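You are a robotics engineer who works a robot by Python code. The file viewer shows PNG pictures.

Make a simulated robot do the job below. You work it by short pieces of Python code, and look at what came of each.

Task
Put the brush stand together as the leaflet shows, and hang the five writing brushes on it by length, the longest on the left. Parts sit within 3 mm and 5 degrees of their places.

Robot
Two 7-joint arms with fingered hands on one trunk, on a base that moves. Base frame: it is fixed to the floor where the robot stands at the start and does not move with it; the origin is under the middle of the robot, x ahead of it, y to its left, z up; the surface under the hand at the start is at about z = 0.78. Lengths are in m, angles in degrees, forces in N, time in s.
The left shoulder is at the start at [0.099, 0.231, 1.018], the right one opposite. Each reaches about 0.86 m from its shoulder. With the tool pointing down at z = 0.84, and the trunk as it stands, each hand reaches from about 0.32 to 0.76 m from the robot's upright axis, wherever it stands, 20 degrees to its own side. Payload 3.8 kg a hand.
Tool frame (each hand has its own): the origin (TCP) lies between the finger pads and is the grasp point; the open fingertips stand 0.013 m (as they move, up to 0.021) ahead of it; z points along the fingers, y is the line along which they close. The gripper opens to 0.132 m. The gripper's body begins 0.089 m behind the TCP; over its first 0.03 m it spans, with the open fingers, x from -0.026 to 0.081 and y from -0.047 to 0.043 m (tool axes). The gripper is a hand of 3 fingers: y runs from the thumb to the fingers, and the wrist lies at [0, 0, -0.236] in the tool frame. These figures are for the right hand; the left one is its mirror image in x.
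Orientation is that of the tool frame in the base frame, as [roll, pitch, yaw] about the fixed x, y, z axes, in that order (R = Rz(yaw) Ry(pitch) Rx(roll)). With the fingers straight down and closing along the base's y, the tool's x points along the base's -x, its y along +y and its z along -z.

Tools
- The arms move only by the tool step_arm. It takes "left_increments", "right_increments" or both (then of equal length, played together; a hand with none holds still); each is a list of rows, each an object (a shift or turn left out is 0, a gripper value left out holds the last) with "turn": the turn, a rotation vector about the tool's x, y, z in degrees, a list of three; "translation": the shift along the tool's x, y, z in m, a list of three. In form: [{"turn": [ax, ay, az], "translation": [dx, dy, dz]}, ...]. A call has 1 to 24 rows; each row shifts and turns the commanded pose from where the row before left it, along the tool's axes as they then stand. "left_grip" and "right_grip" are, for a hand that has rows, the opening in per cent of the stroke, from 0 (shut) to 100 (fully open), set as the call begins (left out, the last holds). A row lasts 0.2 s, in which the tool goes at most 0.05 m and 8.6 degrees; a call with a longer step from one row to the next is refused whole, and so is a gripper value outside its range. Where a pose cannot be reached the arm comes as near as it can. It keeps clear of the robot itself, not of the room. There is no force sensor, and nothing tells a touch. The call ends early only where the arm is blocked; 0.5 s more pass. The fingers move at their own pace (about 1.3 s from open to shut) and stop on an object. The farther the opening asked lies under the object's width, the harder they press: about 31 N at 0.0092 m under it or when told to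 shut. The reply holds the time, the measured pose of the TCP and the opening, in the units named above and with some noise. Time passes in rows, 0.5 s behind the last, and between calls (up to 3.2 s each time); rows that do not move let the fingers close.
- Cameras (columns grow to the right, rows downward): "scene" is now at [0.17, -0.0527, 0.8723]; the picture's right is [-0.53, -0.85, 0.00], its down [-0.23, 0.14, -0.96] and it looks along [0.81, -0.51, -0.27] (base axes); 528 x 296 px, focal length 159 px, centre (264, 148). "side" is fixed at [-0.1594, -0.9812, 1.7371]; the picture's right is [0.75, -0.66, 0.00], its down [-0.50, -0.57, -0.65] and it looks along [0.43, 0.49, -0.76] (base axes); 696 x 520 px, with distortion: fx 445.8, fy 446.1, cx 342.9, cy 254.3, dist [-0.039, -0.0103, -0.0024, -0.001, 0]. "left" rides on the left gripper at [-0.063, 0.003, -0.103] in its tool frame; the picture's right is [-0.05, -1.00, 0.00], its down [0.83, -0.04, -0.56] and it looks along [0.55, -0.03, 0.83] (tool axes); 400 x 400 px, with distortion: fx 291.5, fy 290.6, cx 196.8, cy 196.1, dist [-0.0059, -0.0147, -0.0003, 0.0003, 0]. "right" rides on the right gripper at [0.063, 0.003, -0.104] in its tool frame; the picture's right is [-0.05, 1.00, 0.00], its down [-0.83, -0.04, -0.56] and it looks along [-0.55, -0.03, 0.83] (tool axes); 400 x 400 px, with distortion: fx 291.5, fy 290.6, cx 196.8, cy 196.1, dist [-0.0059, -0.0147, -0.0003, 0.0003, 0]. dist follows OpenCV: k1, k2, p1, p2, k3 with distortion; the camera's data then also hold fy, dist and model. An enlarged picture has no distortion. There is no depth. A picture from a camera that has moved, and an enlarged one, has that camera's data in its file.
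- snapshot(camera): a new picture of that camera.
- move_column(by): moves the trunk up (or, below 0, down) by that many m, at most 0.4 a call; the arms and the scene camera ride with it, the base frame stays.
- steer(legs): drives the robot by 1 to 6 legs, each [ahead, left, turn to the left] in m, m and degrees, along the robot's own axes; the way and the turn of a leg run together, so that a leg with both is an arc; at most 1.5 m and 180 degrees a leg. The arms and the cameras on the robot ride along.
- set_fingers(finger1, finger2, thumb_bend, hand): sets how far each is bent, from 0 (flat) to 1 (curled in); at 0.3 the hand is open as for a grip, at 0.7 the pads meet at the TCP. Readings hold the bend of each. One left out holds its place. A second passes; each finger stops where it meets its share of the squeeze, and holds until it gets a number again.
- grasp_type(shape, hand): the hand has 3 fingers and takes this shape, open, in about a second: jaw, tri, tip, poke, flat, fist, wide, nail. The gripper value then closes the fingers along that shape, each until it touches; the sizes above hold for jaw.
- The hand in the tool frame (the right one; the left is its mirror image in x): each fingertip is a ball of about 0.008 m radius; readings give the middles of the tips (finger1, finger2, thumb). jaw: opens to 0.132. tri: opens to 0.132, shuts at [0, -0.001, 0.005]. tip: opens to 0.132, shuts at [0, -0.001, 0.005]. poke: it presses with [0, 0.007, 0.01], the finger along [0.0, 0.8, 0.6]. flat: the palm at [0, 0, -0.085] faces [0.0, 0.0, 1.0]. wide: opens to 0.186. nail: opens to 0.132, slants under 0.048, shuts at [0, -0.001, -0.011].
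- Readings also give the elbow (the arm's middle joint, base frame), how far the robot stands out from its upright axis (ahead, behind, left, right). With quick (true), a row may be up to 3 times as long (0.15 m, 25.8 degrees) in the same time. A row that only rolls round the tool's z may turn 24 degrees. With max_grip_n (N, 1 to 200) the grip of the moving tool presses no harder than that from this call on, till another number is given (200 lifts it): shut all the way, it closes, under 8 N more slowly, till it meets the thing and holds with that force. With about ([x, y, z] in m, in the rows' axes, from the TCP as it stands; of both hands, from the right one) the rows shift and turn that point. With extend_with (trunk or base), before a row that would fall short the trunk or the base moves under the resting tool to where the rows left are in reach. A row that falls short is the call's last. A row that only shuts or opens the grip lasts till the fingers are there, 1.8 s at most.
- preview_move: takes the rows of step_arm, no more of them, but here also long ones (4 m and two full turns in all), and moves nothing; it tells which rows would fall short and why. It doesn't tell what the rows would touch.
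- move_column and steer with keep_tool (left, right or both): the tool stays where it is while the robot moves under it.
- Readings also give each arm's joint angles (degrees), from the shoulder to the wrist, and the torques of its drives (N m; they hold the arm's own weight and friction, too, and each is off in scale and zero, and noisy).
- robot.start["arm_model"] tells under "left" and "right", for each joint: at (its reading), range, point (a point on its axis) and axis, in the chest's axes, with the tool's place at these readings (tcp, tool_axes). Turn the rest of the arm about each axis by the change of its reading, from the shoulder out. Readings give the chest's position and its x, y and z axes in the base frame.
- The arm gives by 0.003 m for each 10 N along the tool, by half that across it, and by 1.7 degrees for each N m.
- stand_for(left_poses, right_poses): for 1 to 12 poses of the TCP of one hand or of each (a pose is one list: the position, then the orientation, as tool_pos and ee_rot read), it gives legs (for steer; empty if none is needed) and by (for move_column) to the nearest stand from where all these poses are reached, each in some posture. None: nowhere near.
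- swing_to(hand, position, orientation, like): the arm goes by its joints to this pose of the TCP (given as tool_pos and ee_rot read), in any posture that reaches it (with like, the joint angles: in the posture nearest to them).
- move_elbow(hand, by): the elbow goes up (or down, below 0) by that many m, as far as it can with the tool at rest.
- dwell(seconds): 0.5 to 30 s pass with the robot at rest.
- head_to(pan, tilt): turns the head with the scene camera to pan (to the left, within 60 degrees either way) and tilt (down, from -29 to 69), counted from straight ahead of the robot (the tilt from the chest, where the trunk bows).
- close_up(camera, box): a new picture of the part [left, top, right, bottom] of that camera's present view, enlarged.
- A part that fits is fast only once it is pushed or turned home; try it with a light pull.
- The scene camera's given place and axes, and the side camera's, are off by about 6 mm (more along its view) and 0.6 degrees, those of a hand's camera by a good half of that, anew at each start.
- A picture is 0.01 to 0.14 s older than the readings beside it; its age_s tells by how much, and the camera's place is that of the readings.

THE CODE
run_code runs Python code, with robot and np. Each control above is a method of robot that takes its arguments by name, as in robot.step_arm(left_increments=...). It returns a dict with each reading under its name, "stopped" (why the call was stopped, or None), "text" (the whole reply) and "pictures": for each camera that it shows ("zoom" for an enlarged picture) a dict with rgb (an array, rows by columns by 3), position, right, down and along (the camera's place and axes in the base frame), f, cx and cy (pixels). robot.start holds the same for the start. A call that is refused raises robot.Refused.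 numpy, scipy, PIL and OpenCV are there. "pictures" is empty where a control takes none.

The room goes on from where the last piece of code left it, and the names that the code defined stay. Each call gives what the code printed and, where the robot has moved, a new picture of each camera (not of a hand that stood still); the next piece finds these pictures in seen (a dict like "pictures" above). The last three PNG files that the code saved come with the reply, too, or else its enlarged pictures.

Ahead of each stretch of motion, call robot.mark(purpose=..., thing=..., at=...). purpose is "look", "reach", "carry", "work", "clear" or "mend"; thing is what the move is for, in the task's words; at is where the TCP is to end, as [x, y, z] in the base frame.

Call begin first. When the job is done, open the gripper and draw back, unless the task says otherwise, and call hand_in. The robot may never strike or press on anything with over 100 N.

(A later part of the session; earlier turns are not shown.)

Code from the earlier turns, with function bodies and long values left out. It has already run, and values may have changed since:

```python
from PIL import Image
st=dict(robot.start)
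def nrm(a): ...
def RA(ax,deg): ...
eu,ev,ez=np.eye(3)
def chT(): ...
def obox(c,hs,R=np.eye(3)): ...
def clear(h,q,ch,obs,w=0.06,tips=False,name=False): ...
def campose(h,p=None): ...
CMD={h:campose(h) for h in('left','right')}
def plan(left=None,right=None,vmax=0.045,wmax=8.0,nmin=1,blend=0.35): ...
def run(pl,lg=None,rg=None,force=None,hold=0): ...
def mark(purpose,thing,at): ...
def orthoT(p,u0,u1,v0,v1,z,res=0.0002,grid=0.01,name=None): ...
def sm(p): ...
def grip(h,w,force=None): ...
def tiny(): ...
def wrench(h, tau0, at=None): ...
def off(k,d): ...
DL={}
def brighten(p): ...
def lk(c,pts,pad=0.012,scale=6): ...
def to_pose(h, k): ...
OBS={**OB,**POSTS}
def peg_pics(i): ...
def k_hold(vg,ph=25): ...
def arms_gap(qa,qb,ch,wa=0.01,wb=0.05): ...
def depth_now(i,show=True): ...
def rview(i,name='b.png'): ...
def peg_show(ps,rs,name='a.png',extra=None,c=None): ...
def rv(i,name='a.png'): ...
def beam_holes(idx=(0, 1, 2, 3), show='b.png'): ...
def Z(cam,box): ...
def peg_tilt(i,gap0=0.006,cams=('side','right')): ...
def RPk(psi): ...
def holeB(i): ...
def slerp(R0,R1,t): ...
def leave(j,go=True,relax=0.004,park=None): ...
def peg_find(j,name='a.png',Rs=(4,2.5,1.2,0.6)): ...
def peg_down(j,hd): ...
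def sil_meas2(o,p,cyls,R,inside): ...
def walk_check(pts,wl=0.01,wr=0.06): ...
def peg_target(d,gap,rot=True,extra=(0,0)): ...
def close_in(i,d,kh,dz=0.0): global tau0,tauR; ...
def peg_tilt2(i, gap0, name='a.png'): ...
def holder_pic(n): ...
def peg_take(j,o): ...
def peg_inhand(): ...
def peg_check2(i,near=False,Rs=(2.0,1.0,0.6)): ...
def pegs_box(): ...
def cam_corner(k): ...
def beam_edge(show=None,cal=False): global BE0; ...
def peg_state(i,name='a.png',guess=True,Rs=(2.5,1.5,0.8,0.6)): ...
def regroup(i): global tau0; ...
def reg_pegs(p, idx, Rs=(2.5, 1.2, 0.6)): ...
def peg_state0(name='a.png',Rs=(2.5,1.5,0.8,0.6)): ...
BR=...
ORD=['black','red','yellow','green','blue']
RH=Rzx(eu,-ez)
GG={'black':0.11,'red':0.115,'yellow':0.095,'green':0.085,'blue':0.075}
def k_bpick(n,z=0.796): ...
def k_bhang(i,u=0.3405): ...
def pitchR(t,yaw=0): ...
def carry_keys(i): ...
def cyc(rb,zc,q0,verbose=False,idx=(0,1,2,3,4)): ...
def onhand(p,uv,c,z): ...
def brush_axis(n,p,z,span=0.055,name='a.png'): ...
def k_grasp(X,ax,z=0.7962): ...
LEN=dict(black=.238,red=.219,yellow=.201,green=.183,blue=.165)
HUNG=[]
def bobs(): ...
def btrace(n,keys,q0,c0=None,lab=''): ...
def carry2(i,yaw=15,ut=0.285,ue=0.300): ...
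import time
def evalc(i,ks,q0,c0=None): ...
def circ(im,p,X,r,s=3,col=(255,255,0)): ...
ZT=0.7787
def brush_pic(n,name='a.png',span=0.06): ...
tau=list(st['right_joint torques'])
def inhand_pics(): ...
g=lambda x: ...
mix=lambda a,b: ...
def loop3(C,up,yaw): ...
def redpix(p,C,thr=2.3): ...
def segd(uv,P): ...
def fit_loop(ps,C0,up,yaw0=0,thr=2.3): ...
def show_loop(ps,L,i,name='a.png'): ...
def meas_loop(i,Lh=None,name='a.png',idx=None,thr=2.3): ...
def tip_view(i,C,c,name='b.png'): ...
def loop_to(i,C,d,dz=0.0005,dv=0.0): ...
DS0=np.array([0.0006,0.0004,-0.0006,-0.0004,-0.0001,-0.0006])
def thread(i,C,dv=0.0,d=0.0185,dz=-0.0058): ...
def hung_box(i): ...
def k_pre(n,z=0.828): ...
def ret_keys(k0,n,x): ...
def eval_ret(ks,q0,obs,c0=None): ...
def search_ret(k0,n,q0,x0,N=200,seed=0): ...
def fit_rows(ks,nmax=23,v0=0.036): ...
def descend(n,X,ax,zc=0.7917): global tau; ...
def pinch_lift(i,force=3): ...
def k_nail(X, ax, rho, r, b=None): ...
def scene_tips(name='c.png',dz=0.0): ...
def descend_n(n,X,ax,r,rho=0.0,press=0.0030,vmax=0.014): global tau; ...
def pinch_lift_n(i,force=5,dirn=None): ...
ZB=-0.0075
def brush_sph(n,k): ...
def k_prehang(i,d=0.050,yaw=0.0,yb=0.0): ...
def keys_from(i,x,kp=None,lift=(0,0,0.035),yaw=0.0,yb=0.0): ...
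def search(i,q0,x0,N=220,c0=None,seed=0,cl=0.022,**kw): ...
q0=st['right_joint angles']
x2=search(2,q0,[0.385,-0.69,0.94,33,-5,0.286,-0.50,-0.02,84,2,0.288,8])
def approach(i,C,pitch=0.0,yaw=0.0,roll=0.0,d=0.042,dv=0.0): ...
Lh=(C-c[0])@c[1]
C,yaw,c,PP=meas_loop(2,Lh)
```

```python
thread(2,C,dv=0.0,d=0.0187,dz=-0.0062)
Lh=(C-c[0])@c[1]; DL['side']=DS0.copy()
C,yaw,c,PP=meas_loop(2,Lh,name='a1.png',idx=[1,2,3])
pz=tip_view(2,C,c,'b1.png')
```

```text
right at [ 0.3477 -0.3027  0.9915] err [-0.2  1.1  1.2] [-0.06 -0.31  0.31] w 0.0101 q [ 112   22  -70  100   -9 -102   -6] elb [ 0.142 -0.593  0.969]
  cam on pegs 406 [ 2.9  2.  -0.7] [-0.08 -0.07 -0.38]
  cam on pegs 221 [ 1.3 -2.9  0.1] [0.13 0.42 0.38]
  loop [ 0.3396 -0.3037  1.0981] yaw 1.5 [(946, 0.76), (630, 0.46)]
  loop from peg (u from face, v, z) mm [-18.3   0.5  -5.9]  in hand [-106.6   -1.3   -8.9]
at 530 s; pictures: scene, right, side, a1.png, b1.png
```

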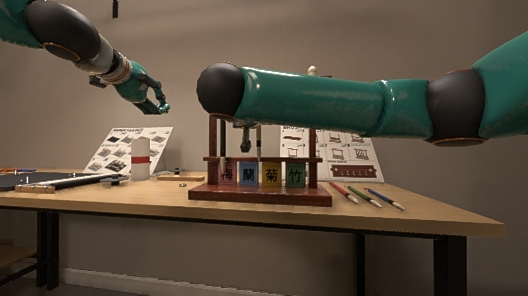

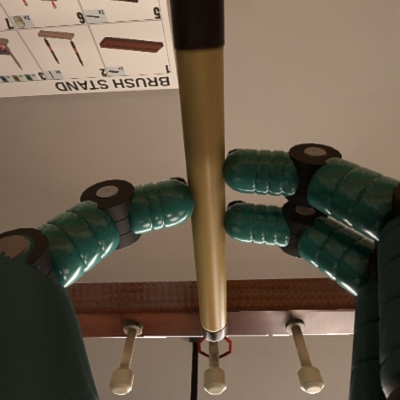

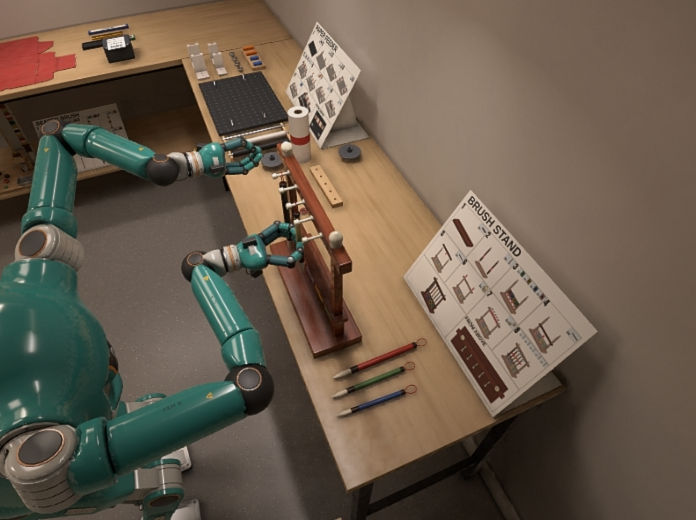

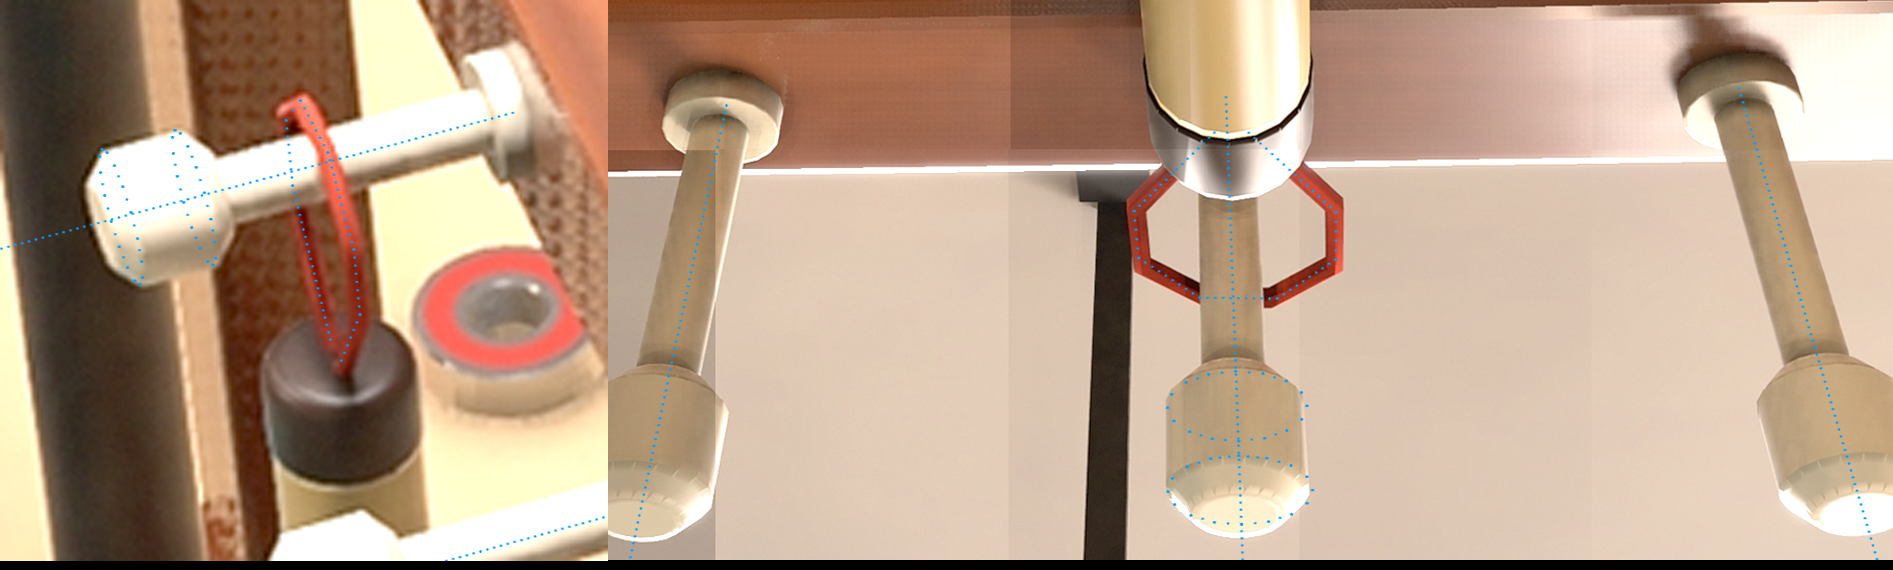

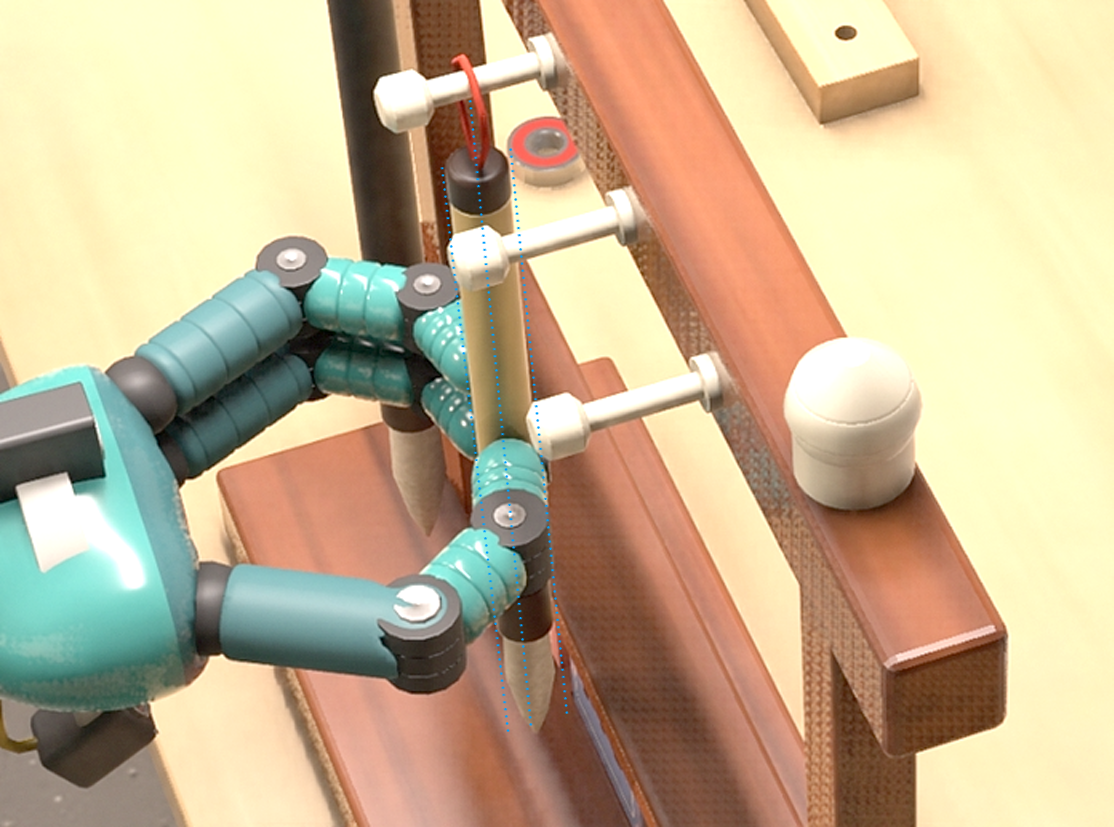

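```python
mark('clear','yellow brush',campose('right')[0]-eu*0.03)
grip('right',0.0215); HUNG.append(2); OBS['hung2']=hung_box(2)
C,yaw,c,PP=meas_loop(2,Lh,name='a2.png',idx=[1,2,3])
RHO=dict(blue=-3.5,green=-6.0,red=0.0); RB_=dict(blue=0.0058,green=0.0063,red=0.0074)
def k_pre(n,z=0.818):
    b=BR[n]; a=nrm(np.r_[np.array(b['top'])-b['tip'],0]); X=k_bpick(n)[0]+(0,0.0025,0); k,d=k_nail(X,a,RHO[n],RB_[n]); return (k[0]+(0,0,z-k[0][2]),k[1])
for x in ([0.375,-0.63,0.915,28,0,0.285,-0.50,0.985,68,8,0.300,3,0.0],[0.37,-0.625,0.91,30,0,0.285,-0.49,0.985,70,6,0.305,3,0.0]):
    cs,mg,jump,nr,Q=eval_ret(ret_keys(CMD['right'],'blue',x),st['right_joint angles'],OBS); print(round(mg),round(jump),nr,[(round(c[0]*1000),c[1][:7]) for c in cs],Q[:,3].max().round(),Q[:,5].min().round(),Q[-1].round())
```

```text
right at [ 0.3477 -0.3028  0.9913] err [-0.1  0.9  1. ] [-0.07 -0.28  0.3 ] w 0.0201 q [ 112   22  -70  100   -9 -102   -6] elb [ 0.145 -0.597  0.966]
   tips [[0.012, 0.0188, -0.0105], [-0.012, 0.0192, -0.011], [0.0004, -0.02, -0.0116]]
  cam on pegs 400 [ 3.5  2.5 -0.7] [-0.1  -0.09 -0.43]
  cam on pegs 217 [ 1.2 -2.9  0.2] [0.15 0.42 0.38]
  loop [ 0.3397 -0.3036  1.0981] yaw -0.3 [(929, 0.75), (643, 0.47)]
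  loop from peg (u from face, v, z) mm [-18.3   0.5  -5.9]  in hand [-106.8   -1.1   -9. ]
6 15 16 [(5, 'hung2'), (9, 'hung2'), (47, 'hung2'), (54, 'postR'), (58, 'postR'), (56, 'postR'), (56, 'postR'), (68, 'postR'), (80, 'postR'), (91, 'stand_b'), (96, 'lying'), (80, 'lying'), (65, 'lying'), (49, 'lying'), (25, 'lying'), (9, 'lying')] 138.0 -109.0 [ 104.   53.  -48.   62.   78. -102.  -59.]
7 14 16 [(5, 'hung2'), (7, 'hung2'), (46, 'hung2'), (52, 'postR'), (57, 'postR'), (53, 'postR'), (52, 'postR'), (67, 'postR'), (78, 'postR'), (93, 'postR'), (88, 'lying'), (75, 'lying'), (62, 'lying'), (48, 'lying'), (25, 'lying'), (9, 'lying')] 137.0 -108.0 [ 103.   53.  -47.   62.   77. -103.  -59.]
at 531 s; pictures: scene, right, side, a2.png
```

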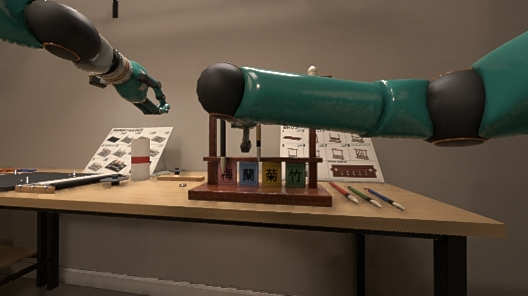

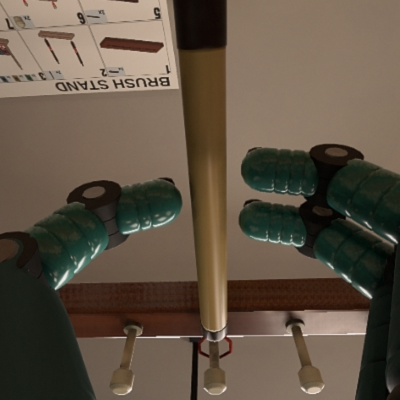

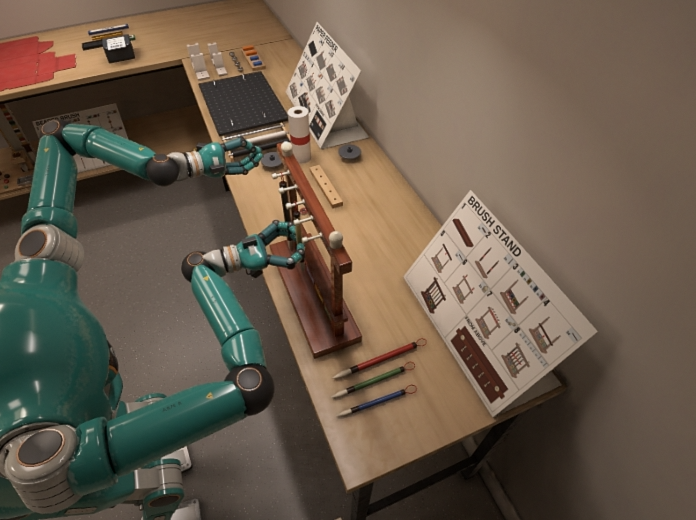

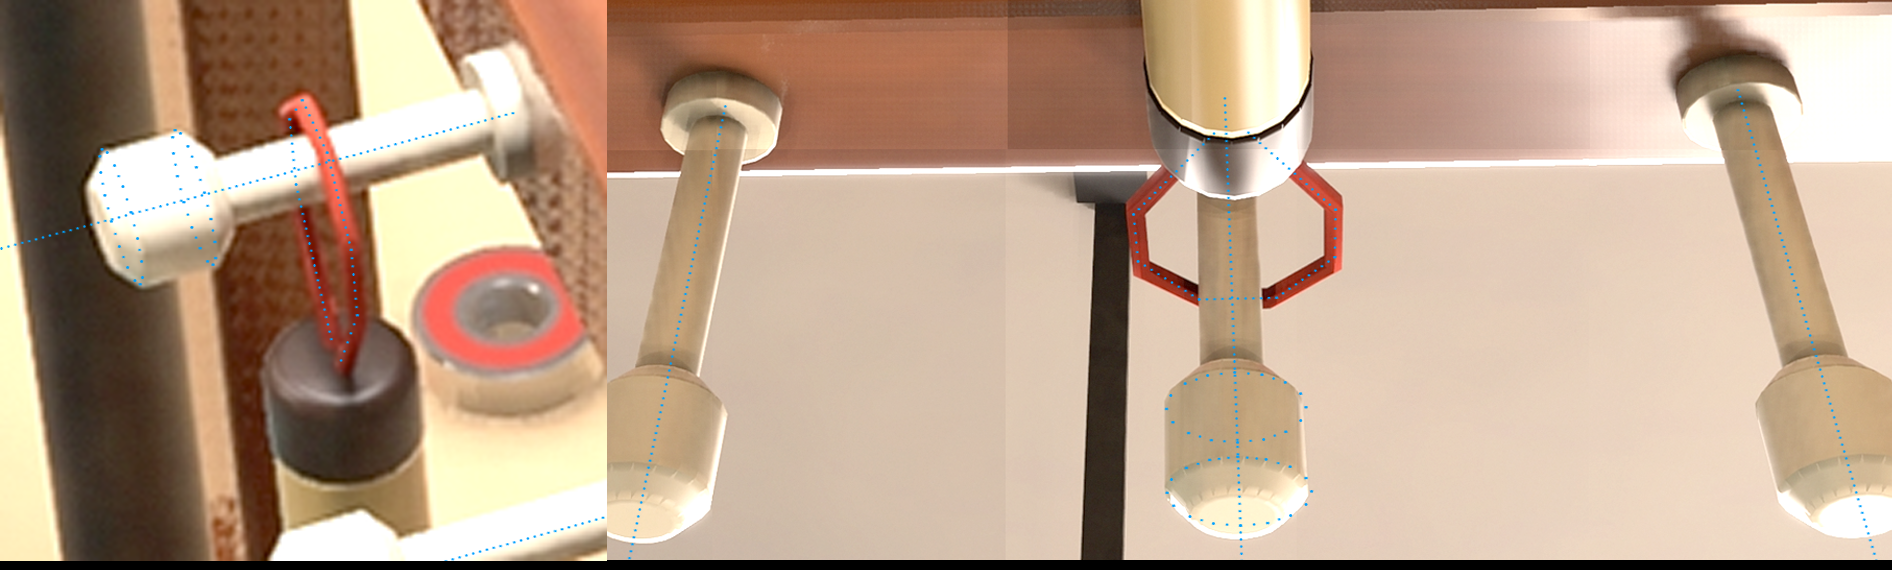

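```python
ks=ret_keys(CMD['right'],'blue',[0.375,-0.63,0.915,28,0,0.285,-0.50,0.985,68,8,0.300,3,0.0]); mark('reach','blue brush',k_bpick('blue',0.779)[0])
run(fit_rows(ks,19),hold=1)
DL.pop('right',None); DL['side']=DS0.copy()
p,z,c=brush_pic('blue'); X,ax,r=brush_axis('blue',p,z,span=0.04,name='a3.png')
print('axis in tool',(X-c[0])@c[1],ax@c[1])
pz=lk('right',[(0.35,-0.57,0.785),(0.42,-0.57,0.785),(0.35,-0.66,0.785),(0.42,-0.66,0.785)],0.003,scale=3)
Image.fromarray(orthoT(brighten(pz),0.34,0.42,-0.67,-0.57,ZT+0.0065,res=0.00015,grid=0.01)).save('b3.png')
```

```text
right at [ 0.3854 -0.6423  0.8185] err [ 0.4 -0.9  0.5] [ 0.07 -0.2   0.06] w 0.0199 q [ 104   52  -47   62   77 -102  -59] elb [ 0.117 -0.769  0.988]
axis v -0.6401 yaw -2.44 r 5.70
axis in tool [0.0005 0.     0.0339] [-0.9999 -0.0122  0.0026]
at 535 s; pictures: scene, right, side, a3.png, b3.png
```

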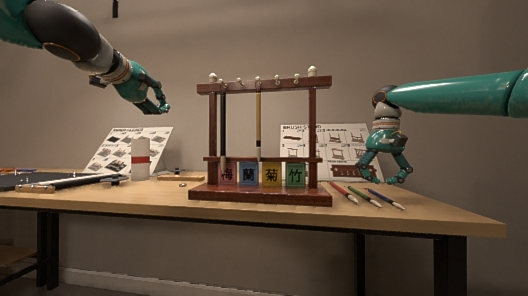

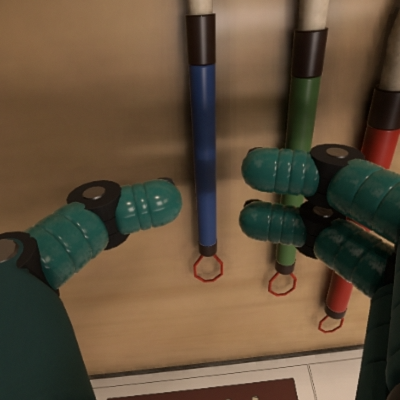

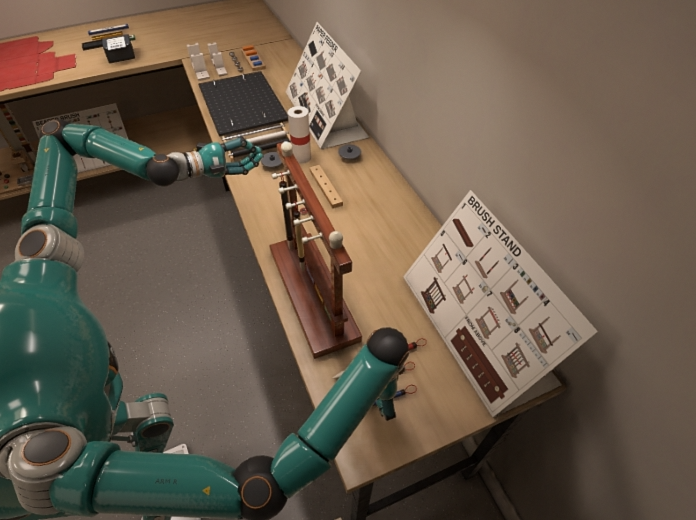

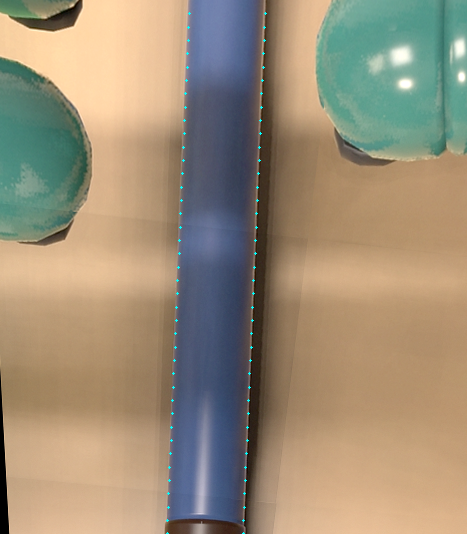

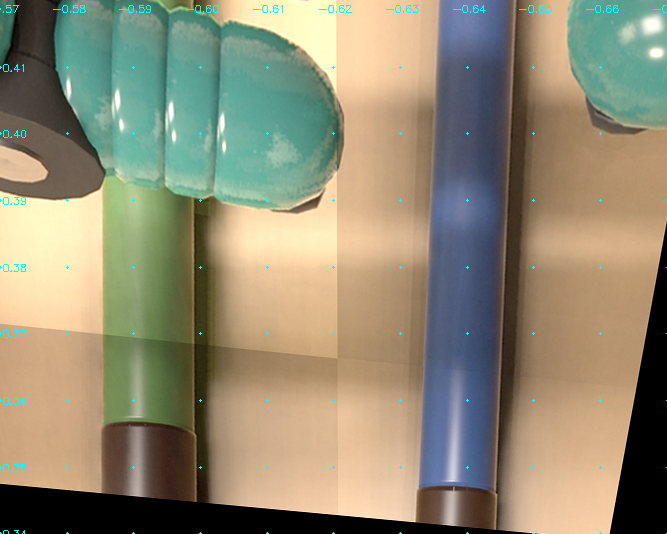

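```python
def descend_n(n,X,ax,r,rho=0.0,press=0.0030,vmax=0.012,rg=None,tag=''):
    global tau
    kg,d=k_nail(X,ax,rho,r); cmd=to_pose('right',kg); cmd=(np.r_[cmd[0][:2],kg[0][2]-press],cmd[1]); tau=list(st['right_joint torques']); print('goal',kg[0].round(4),'d %.1f'%(d*1000))
    run(plan(right=[cmd],vmax=vmax),rg=rg,hold=1)
    print(wrench('right',tau), campose('right')[0]-kg[0], st['right_fingertips'])
    p,z,c=brush_pic(n); X2,ax2,r2=brush_axis(n,p,z,span=0.035,name='a%s.png'%tag)
    print('axis in tool',(X2-c[0])@c[1],ax2@c[1]); scene_tips('c%s.png'%tag,dz=0.016); return X2,ax2,c
X2,ax2,c=descend_n('blue',X,ax,0.0057,rho=-3.5,rg=0.018,press=0.0028,tag='4')
```

```text
goal [ 0.385  -0.6414  0.7787] d 5.5
right at [ 0.386  -0.6408  0.7773] err [ 1.4 -0.3  1.4] [0.01 0.01 0.36] w 0.0179 q [101  52 -50  61  78 -98 -59] elb [ 0.114 -0.771  0.973]
(array([1. , 0.1, 2.1]), array([-0.19,  0.05, -0.04])) [ 0.001   0.0005 -0.0015] [[0.0121, 0.0169, -0.011], [-0.012, 0.0173, -0.0099], [0.0001, -0.0174, -0.0121]]
axis v -0.6391 yaw -2.15 r 5.70
axis in tool [ 0.0011  0.0021 -0.0074] [-1.     -0.     -0.0036]
at 537 s; pictures: scene, right, side, a4.png, c4.png
```

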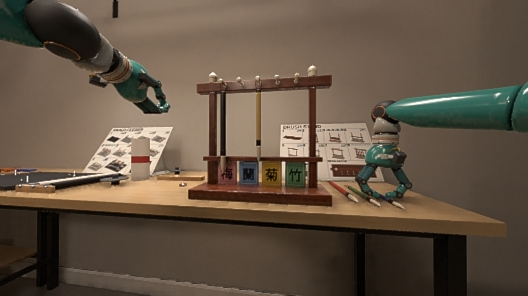

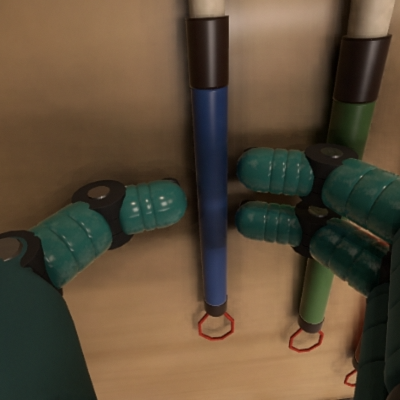

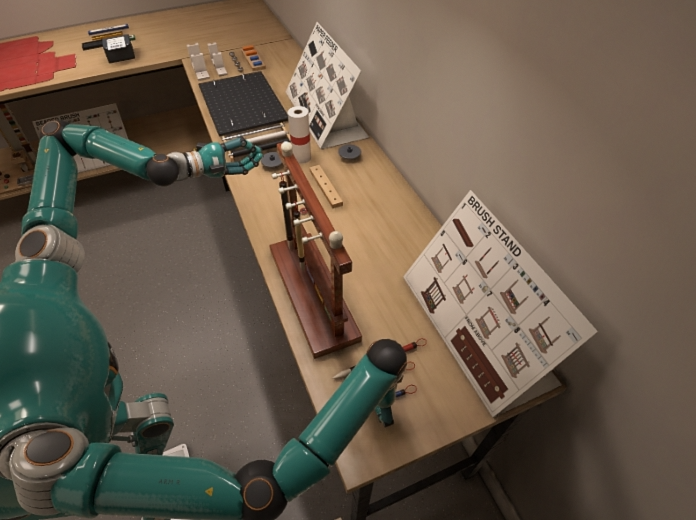

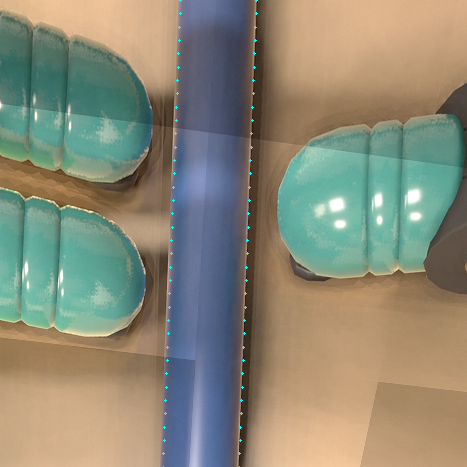

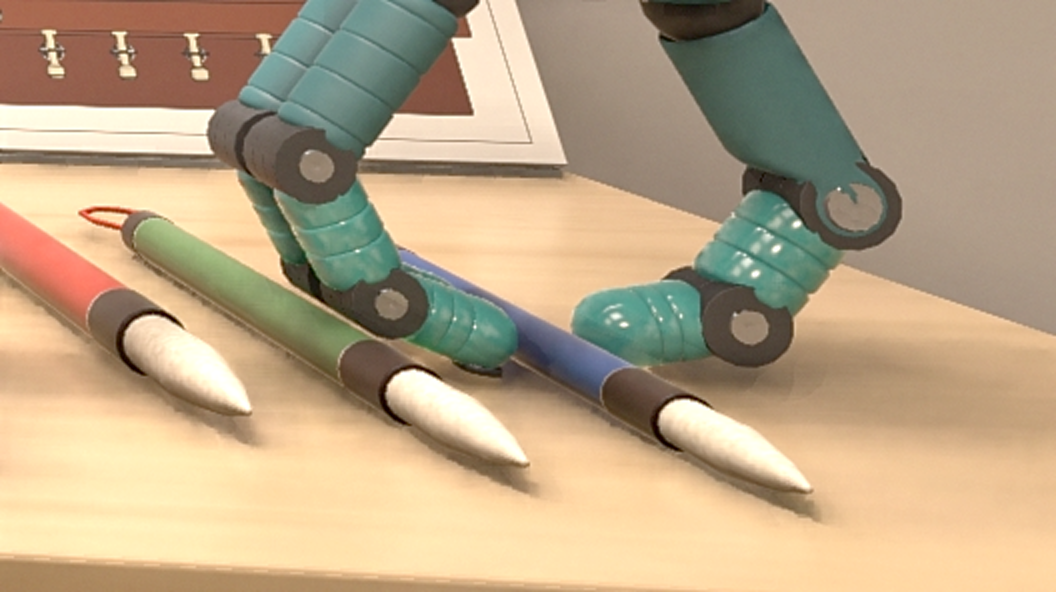

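```python
pinch_lift_n(4)
```

```text
right at [ 0.3857 -0.6407  0.7769] err [ 1.1 -0.2  1. ] [-0.03  0.03  0.37] w 0.0076 q [101  52 -50  61  78 -98 -59] elb [ 0.117 -0.769  0.974]
   tips [[0.0118, 0.0112, -0.0104], [-0.0119, 0.0109, -0.0105], [-0.0004, -0.0133, -0.0113]]
(array([0.2, 0.5, 0.9]), array([-0.19, -0.09, -0.06]))
right at [ 0.3855 -0.6421  0.7937] err [ 0.9 -0.7  1.9] [0.02 0.05 0.35] w 0.0068 q [102  52 -49  61  78 -99 -59] elb [ 0.116 -0.772  0.98 ]
[[0.0118, 0.0112, -0.0104], [-0.0113, 0.0112, -0.0104], [-0.0004, -0.0133, -0.0113]] [0.73, 0.73, 0.58]
at 540 s; pictures: scene, right, side, c.png, b.png, a.png
```

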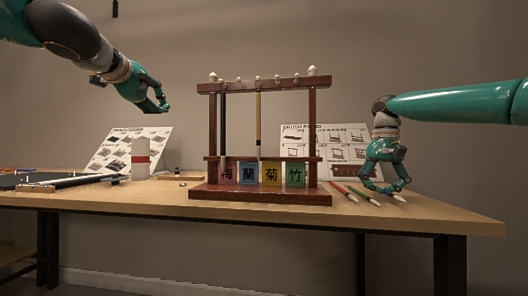

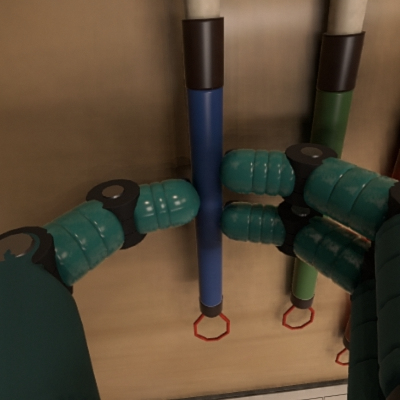

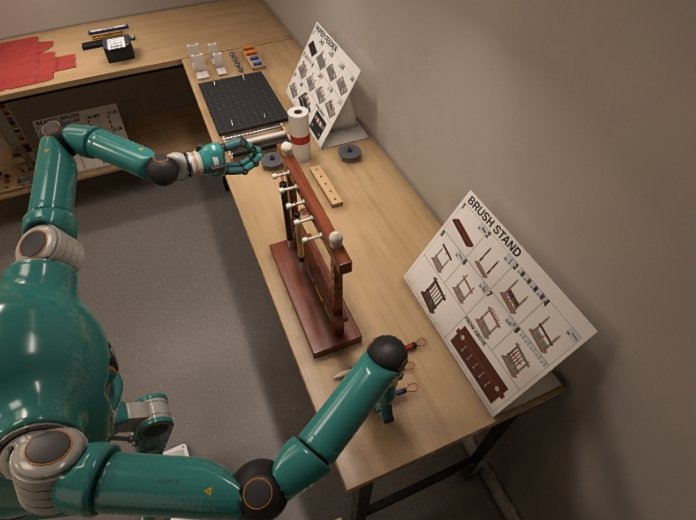

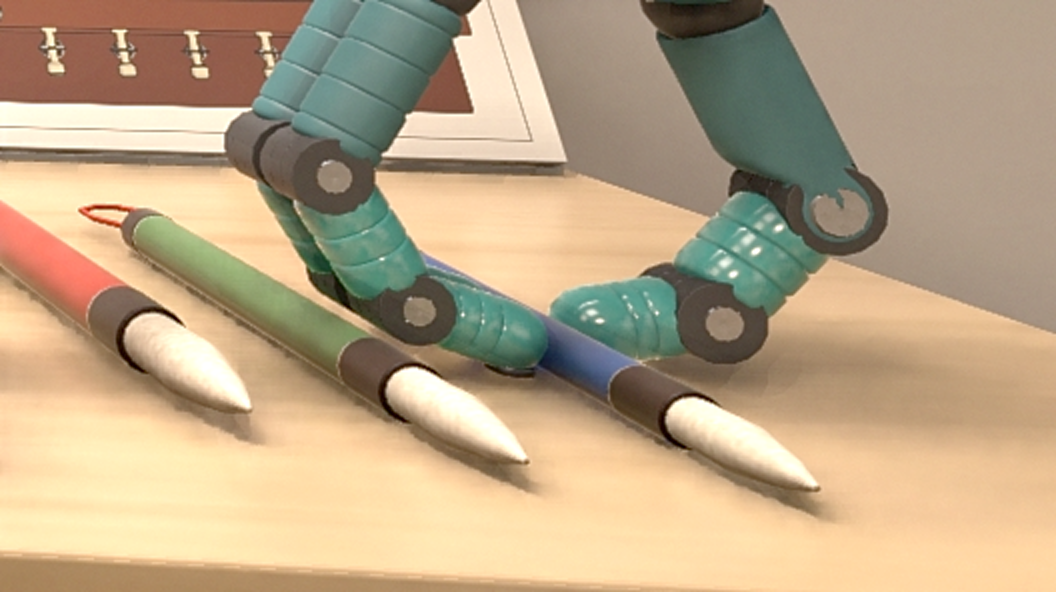

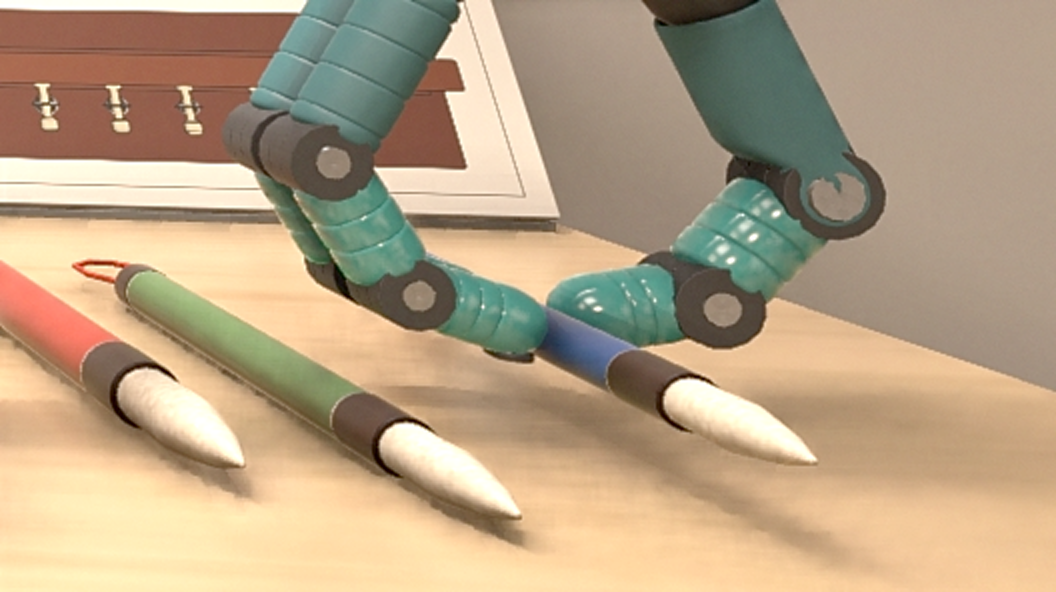

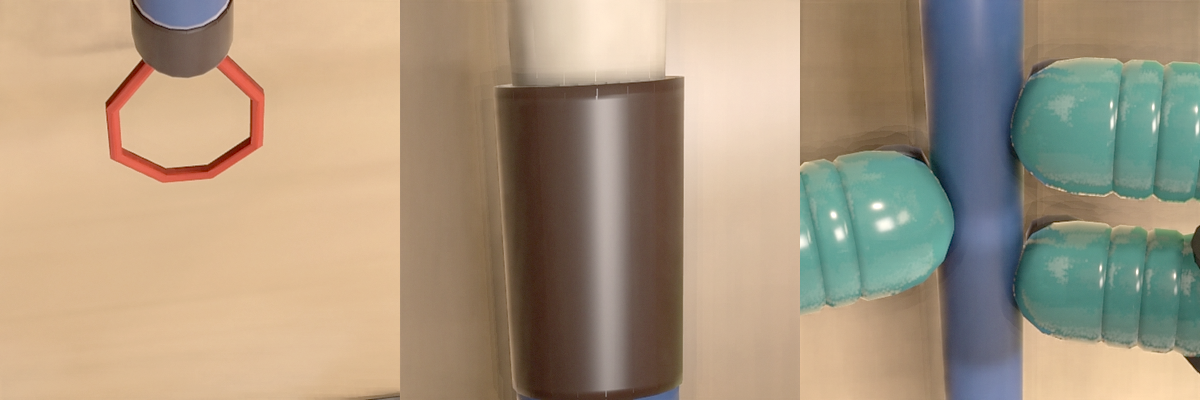

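```python
OBS['lying']=obox((0.425,-0.571,0.79),(0.137,0.032,0.007)); ZB=-0.0075
q0=st['right_joint angles']
x4=search(4,q0,[0.372,-0.635,0.93,30,0,0.29,-0.50,-0.01,78,4,0.288,8],N=180)
Q=btrace('blue',keys_from(4,x4),q0); print(Q[::2].round().astype(int))
tiny()
```

```text
179 [0.373, -0.621, 0.946, 27.284, -3.065, 0.29, -0.499, -0.0, 88.715, 4.878, 0.296, 5.453] 6.14
 16 rows; arm 57 lying 0 ; brush [(68, 'lying'), (87, 'lying'), (99, 'lying'), (103, 'lying'), (98, 'stand'), (71, 'stand'), (49, 'stand'), (32, 'stand'), (28, 'stand'), (44, 'stand'), (58, 'stand'), (37, 'pegro'), (8, 'pegro'), (2, 'pegro')]
   j4max 140.0 j6min -107.0 margin 4 jump 12.0 qend [ 107.   40.  -65.  124.   -7. -107.   -9.]
[[ 104   53  -49   62   79 -101  -58]
 [ 105   60  -46   80   76 -100  -47]
 [ 106   65  -44   97   69  -98  -37]
 [ 104   68  -43  114   59  -93  -26]
 [ 102   69  -45  128   43  -92  -16]
 [ 100   66  -50  137   23  -95  -10]
 [ 100   59  -59  140    1 -100   -8]
 [ 106   43  -64  128   -6 -106   -9]]
at 540 s; pictures: z.png
```

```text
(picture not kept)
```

```python
run(fit_rows(keys_from(4,x4),19),hold=1); print(st['right_fingertips'])
DL['side']=DS0.copy(); DL.pop('right',None)
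C,yaw,c,PP=meas_loop(4,np.array([-GG['blue']-0.0155,0,ZB]),name='a5.png')
pz=tip_view(4,C,c,'b5.png')
```

```text
right at [ 0.3165 -0.4077  1.0177] err [0.4 0.4 0.9] [-0.01  0.01 -0.22] w 0.0062 q [ 106   39  -64  124   -7 -107  -10] elb [ 0.138 -0.697  0.969]
[[0.0125, 0.0095, -0.011], [-0.0125, 0.0103, -0.0113], [-0.0004, -0.0133, -0.0113]]
  cam on pegs 247 [ 1.6  1.3 -1.8] [ 0.01 -0.02 -0.21]
  cam on pegs 78 [ 0.7 -1.7 -0.2] [0.04 0.09 0.08]
  loop [ 0.3101 -0.4103  1.1076] yaw -2.6 [(948, 0.58), (625, 0.51)]
  loop from peg (u from face, v, z) mm [-48.5  -2.2   3.3]  in hand [-89.9  -2.6  -6.4]
at 544 s; pictures: scene, right, side, a5.png, b5.png
```

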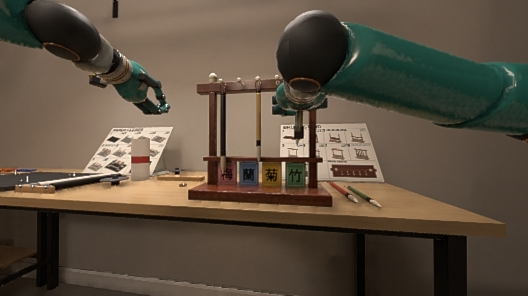

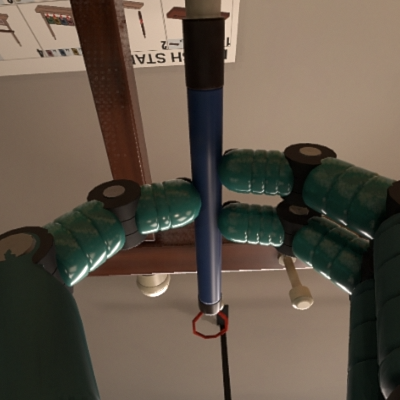

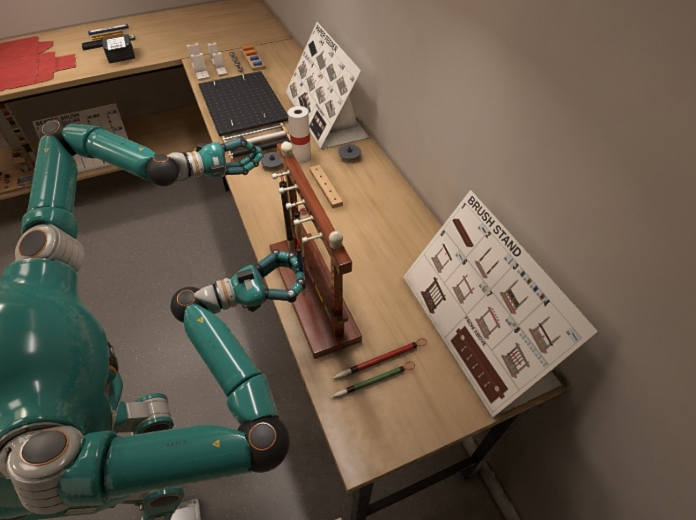

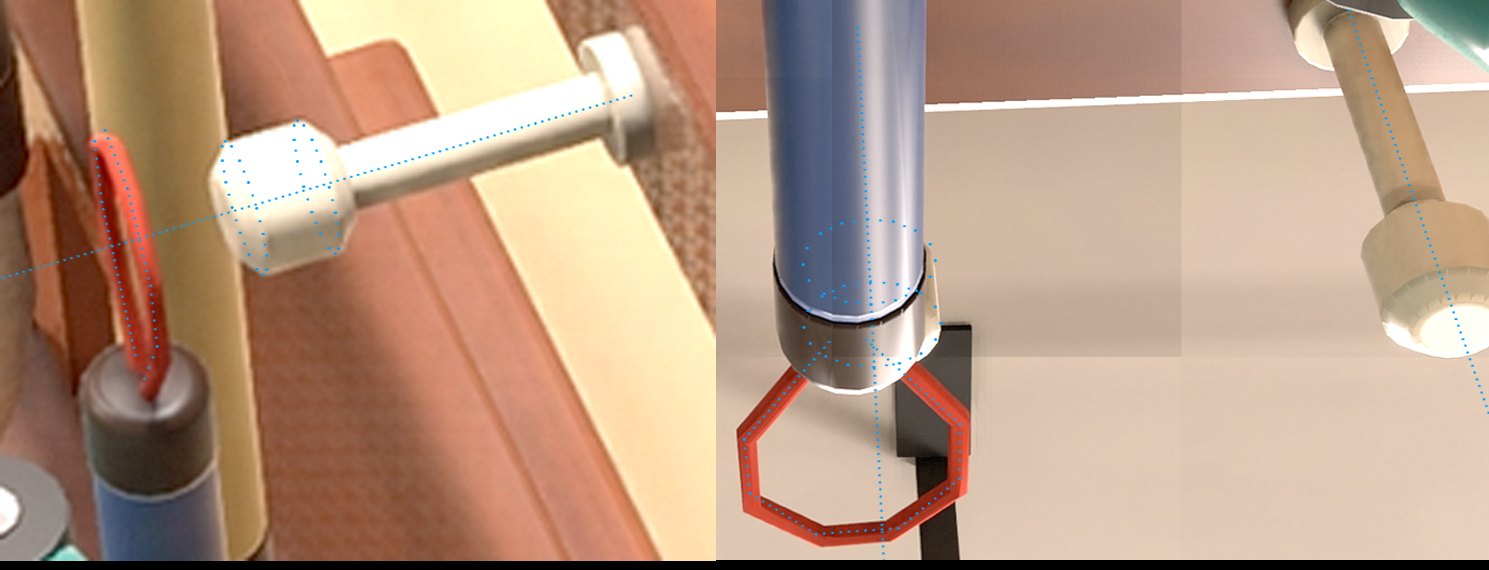

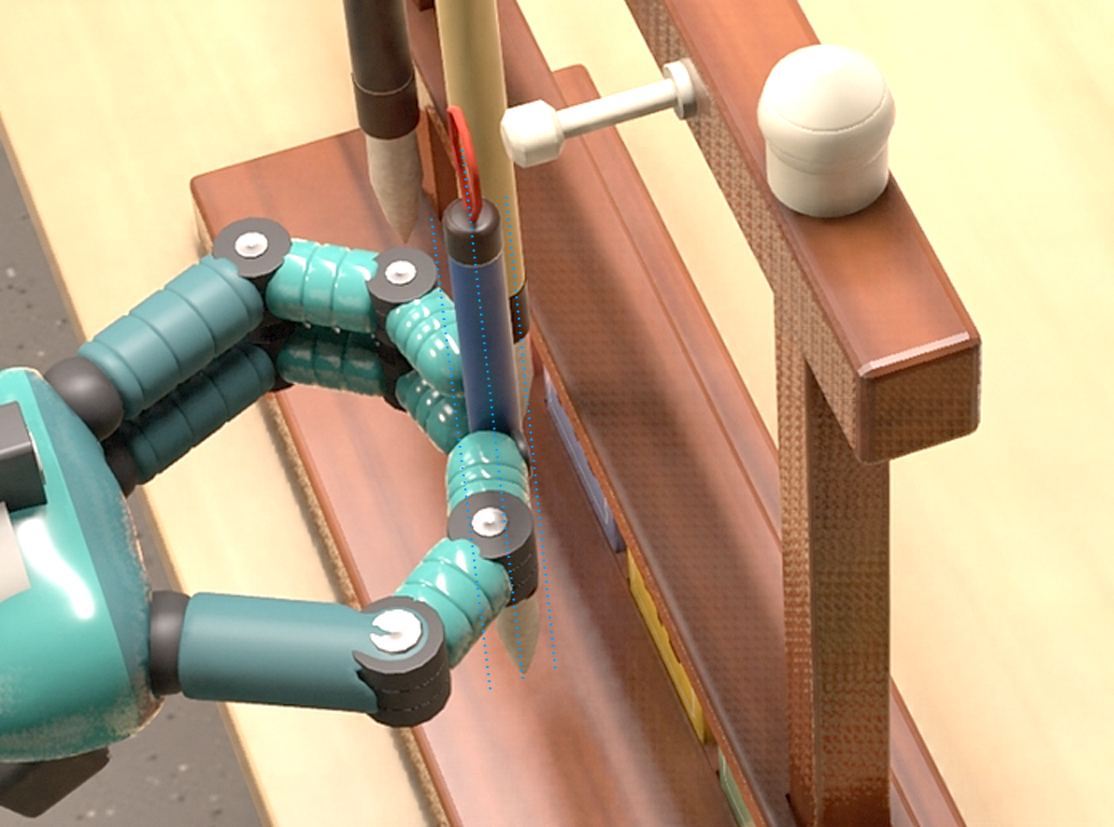

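```python
C,yaw,L=fit_loop(PP,C,-c[1][:,0],thr=3.0); print((C-holeB(4))*1000)
Lh=(C-c[0])@c[1]
approach(4,C,yaw=3.0,dv=0.0003)
DL['side']=DS0.copy(); C,yaw,c,PP=meas_loop(4,Lh,name='a6.png',thr=3.0)
```

```text
loop [ 0.3103 -0.4104  1.1078] yaw -3.4 [(640, 0.41), (630, 0.49)]
[-48.3109  -2.2288   3.4487]
right at [ 0.3219 -0.4062  1.0144] err [-0.4 -1.   0.6] [ 0.01 -0.07 -0.03] w 0.0062 q [ 105   41  -64  125   -7 -102  -10] elb [ 0.134 -0.708  0.969]
  cam on pegs 248 [ 1.4  1.4 -1.8] [ 0.01 -0.   -0.21]
  cam on pegs 89 [ 1.7 -1.7 -0.5] [0.11 0.21 0.16]
  loop [ 0.3166 -0.4091  1.1036] yaw 0.3 [(530, 0.35), (629, 0.48)]
  loop from peg (u from face, v, z) mm [-42.   -1.   -0.7]  in hand [-89.2  -2.6  -5.3]
at 544 s; pictures: scene, right, side, a6.png
```

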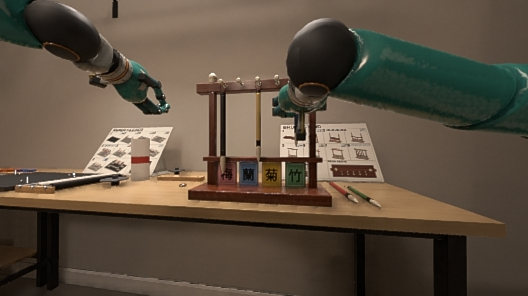

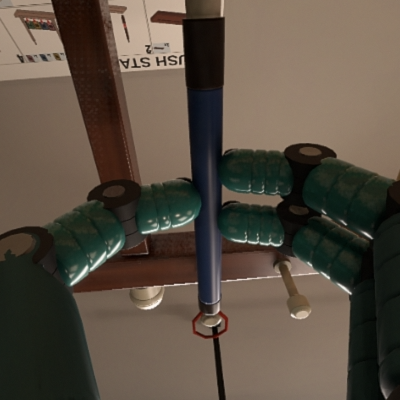

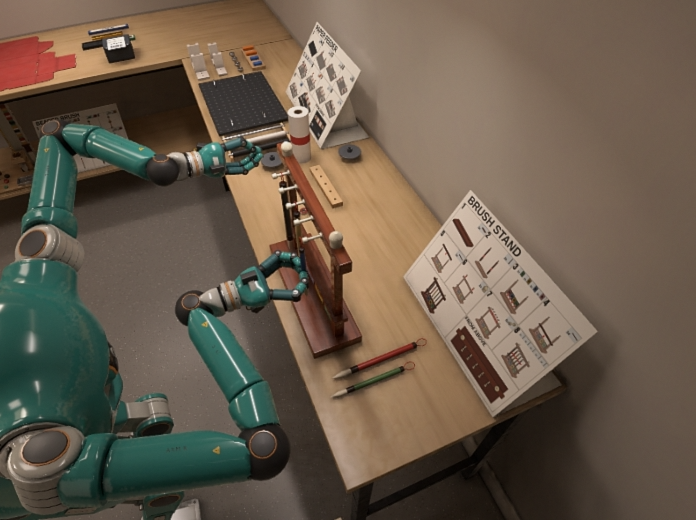

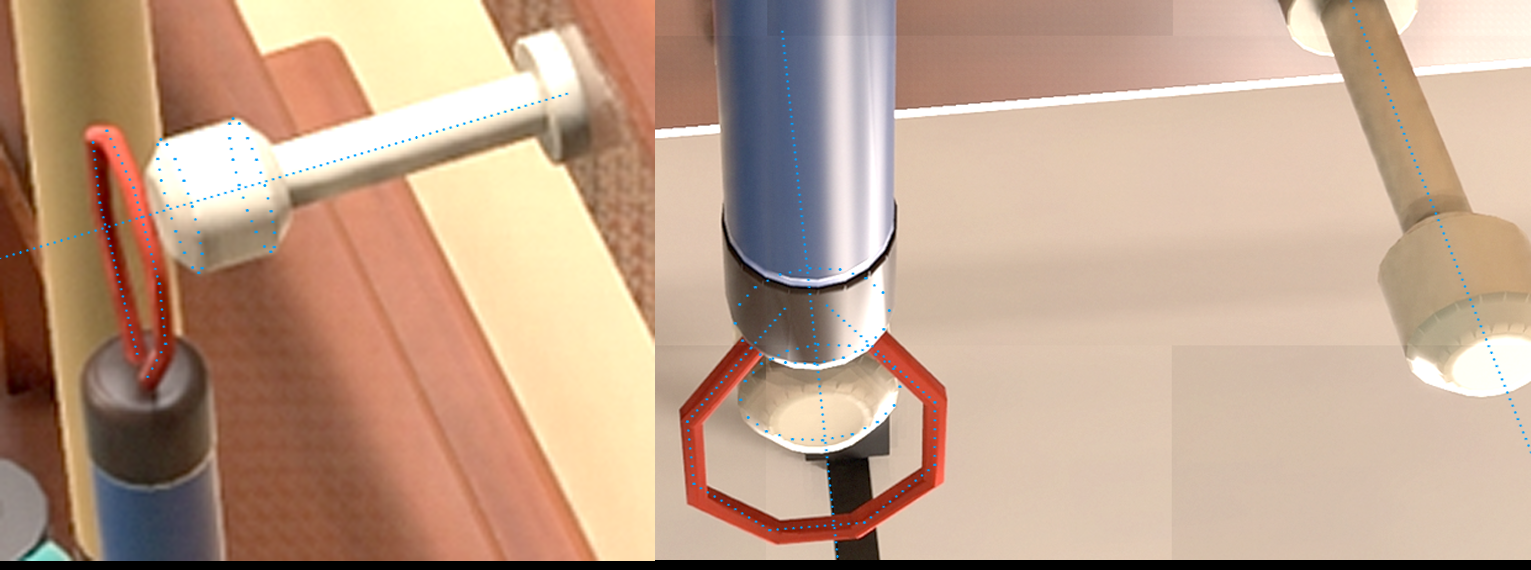

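```python
thread(4,C,dv=0.0,d=0.0187,dz=-0.0060)
Lh=(C-c[0])@c[1]; DL['side']=DS0.copy()
C,yaw,c,PP=meas_loop(4,Lh,name='a7.png',idx=[3,4],thr=3.0)
pz=tip_view(4,C,c,'b7.png')
```

```text
right at [ 0.3454 -0.4043  1.0086] err [-0.1  0.   0. ] [ 0.1  -0.09 -0.09] w 0.0062 q [105  42 -64 120  -7 -97 -10] elb [ 0.132 -0.709  0.961]
  cam on pegs 269 [ 1.8  0.9 -1.8] [ 0.02 -0.03 -0.19]
  cam on pegs 166 [ 2.1 -1.9 -0. ] [0.16 0.29 0.32]
  loop [ 0.3403 -0.4073  1.0981] yaw -0.2 [(446, 0.35), (624, 0.48)]
  loop from peg (u from face, v, z) mm [-18.3   0.9  -6.2]  in hand [-89.6  -2.6  -5.1]
at 546 s; pictures: scene, right, side, a7.png, b7.png
```

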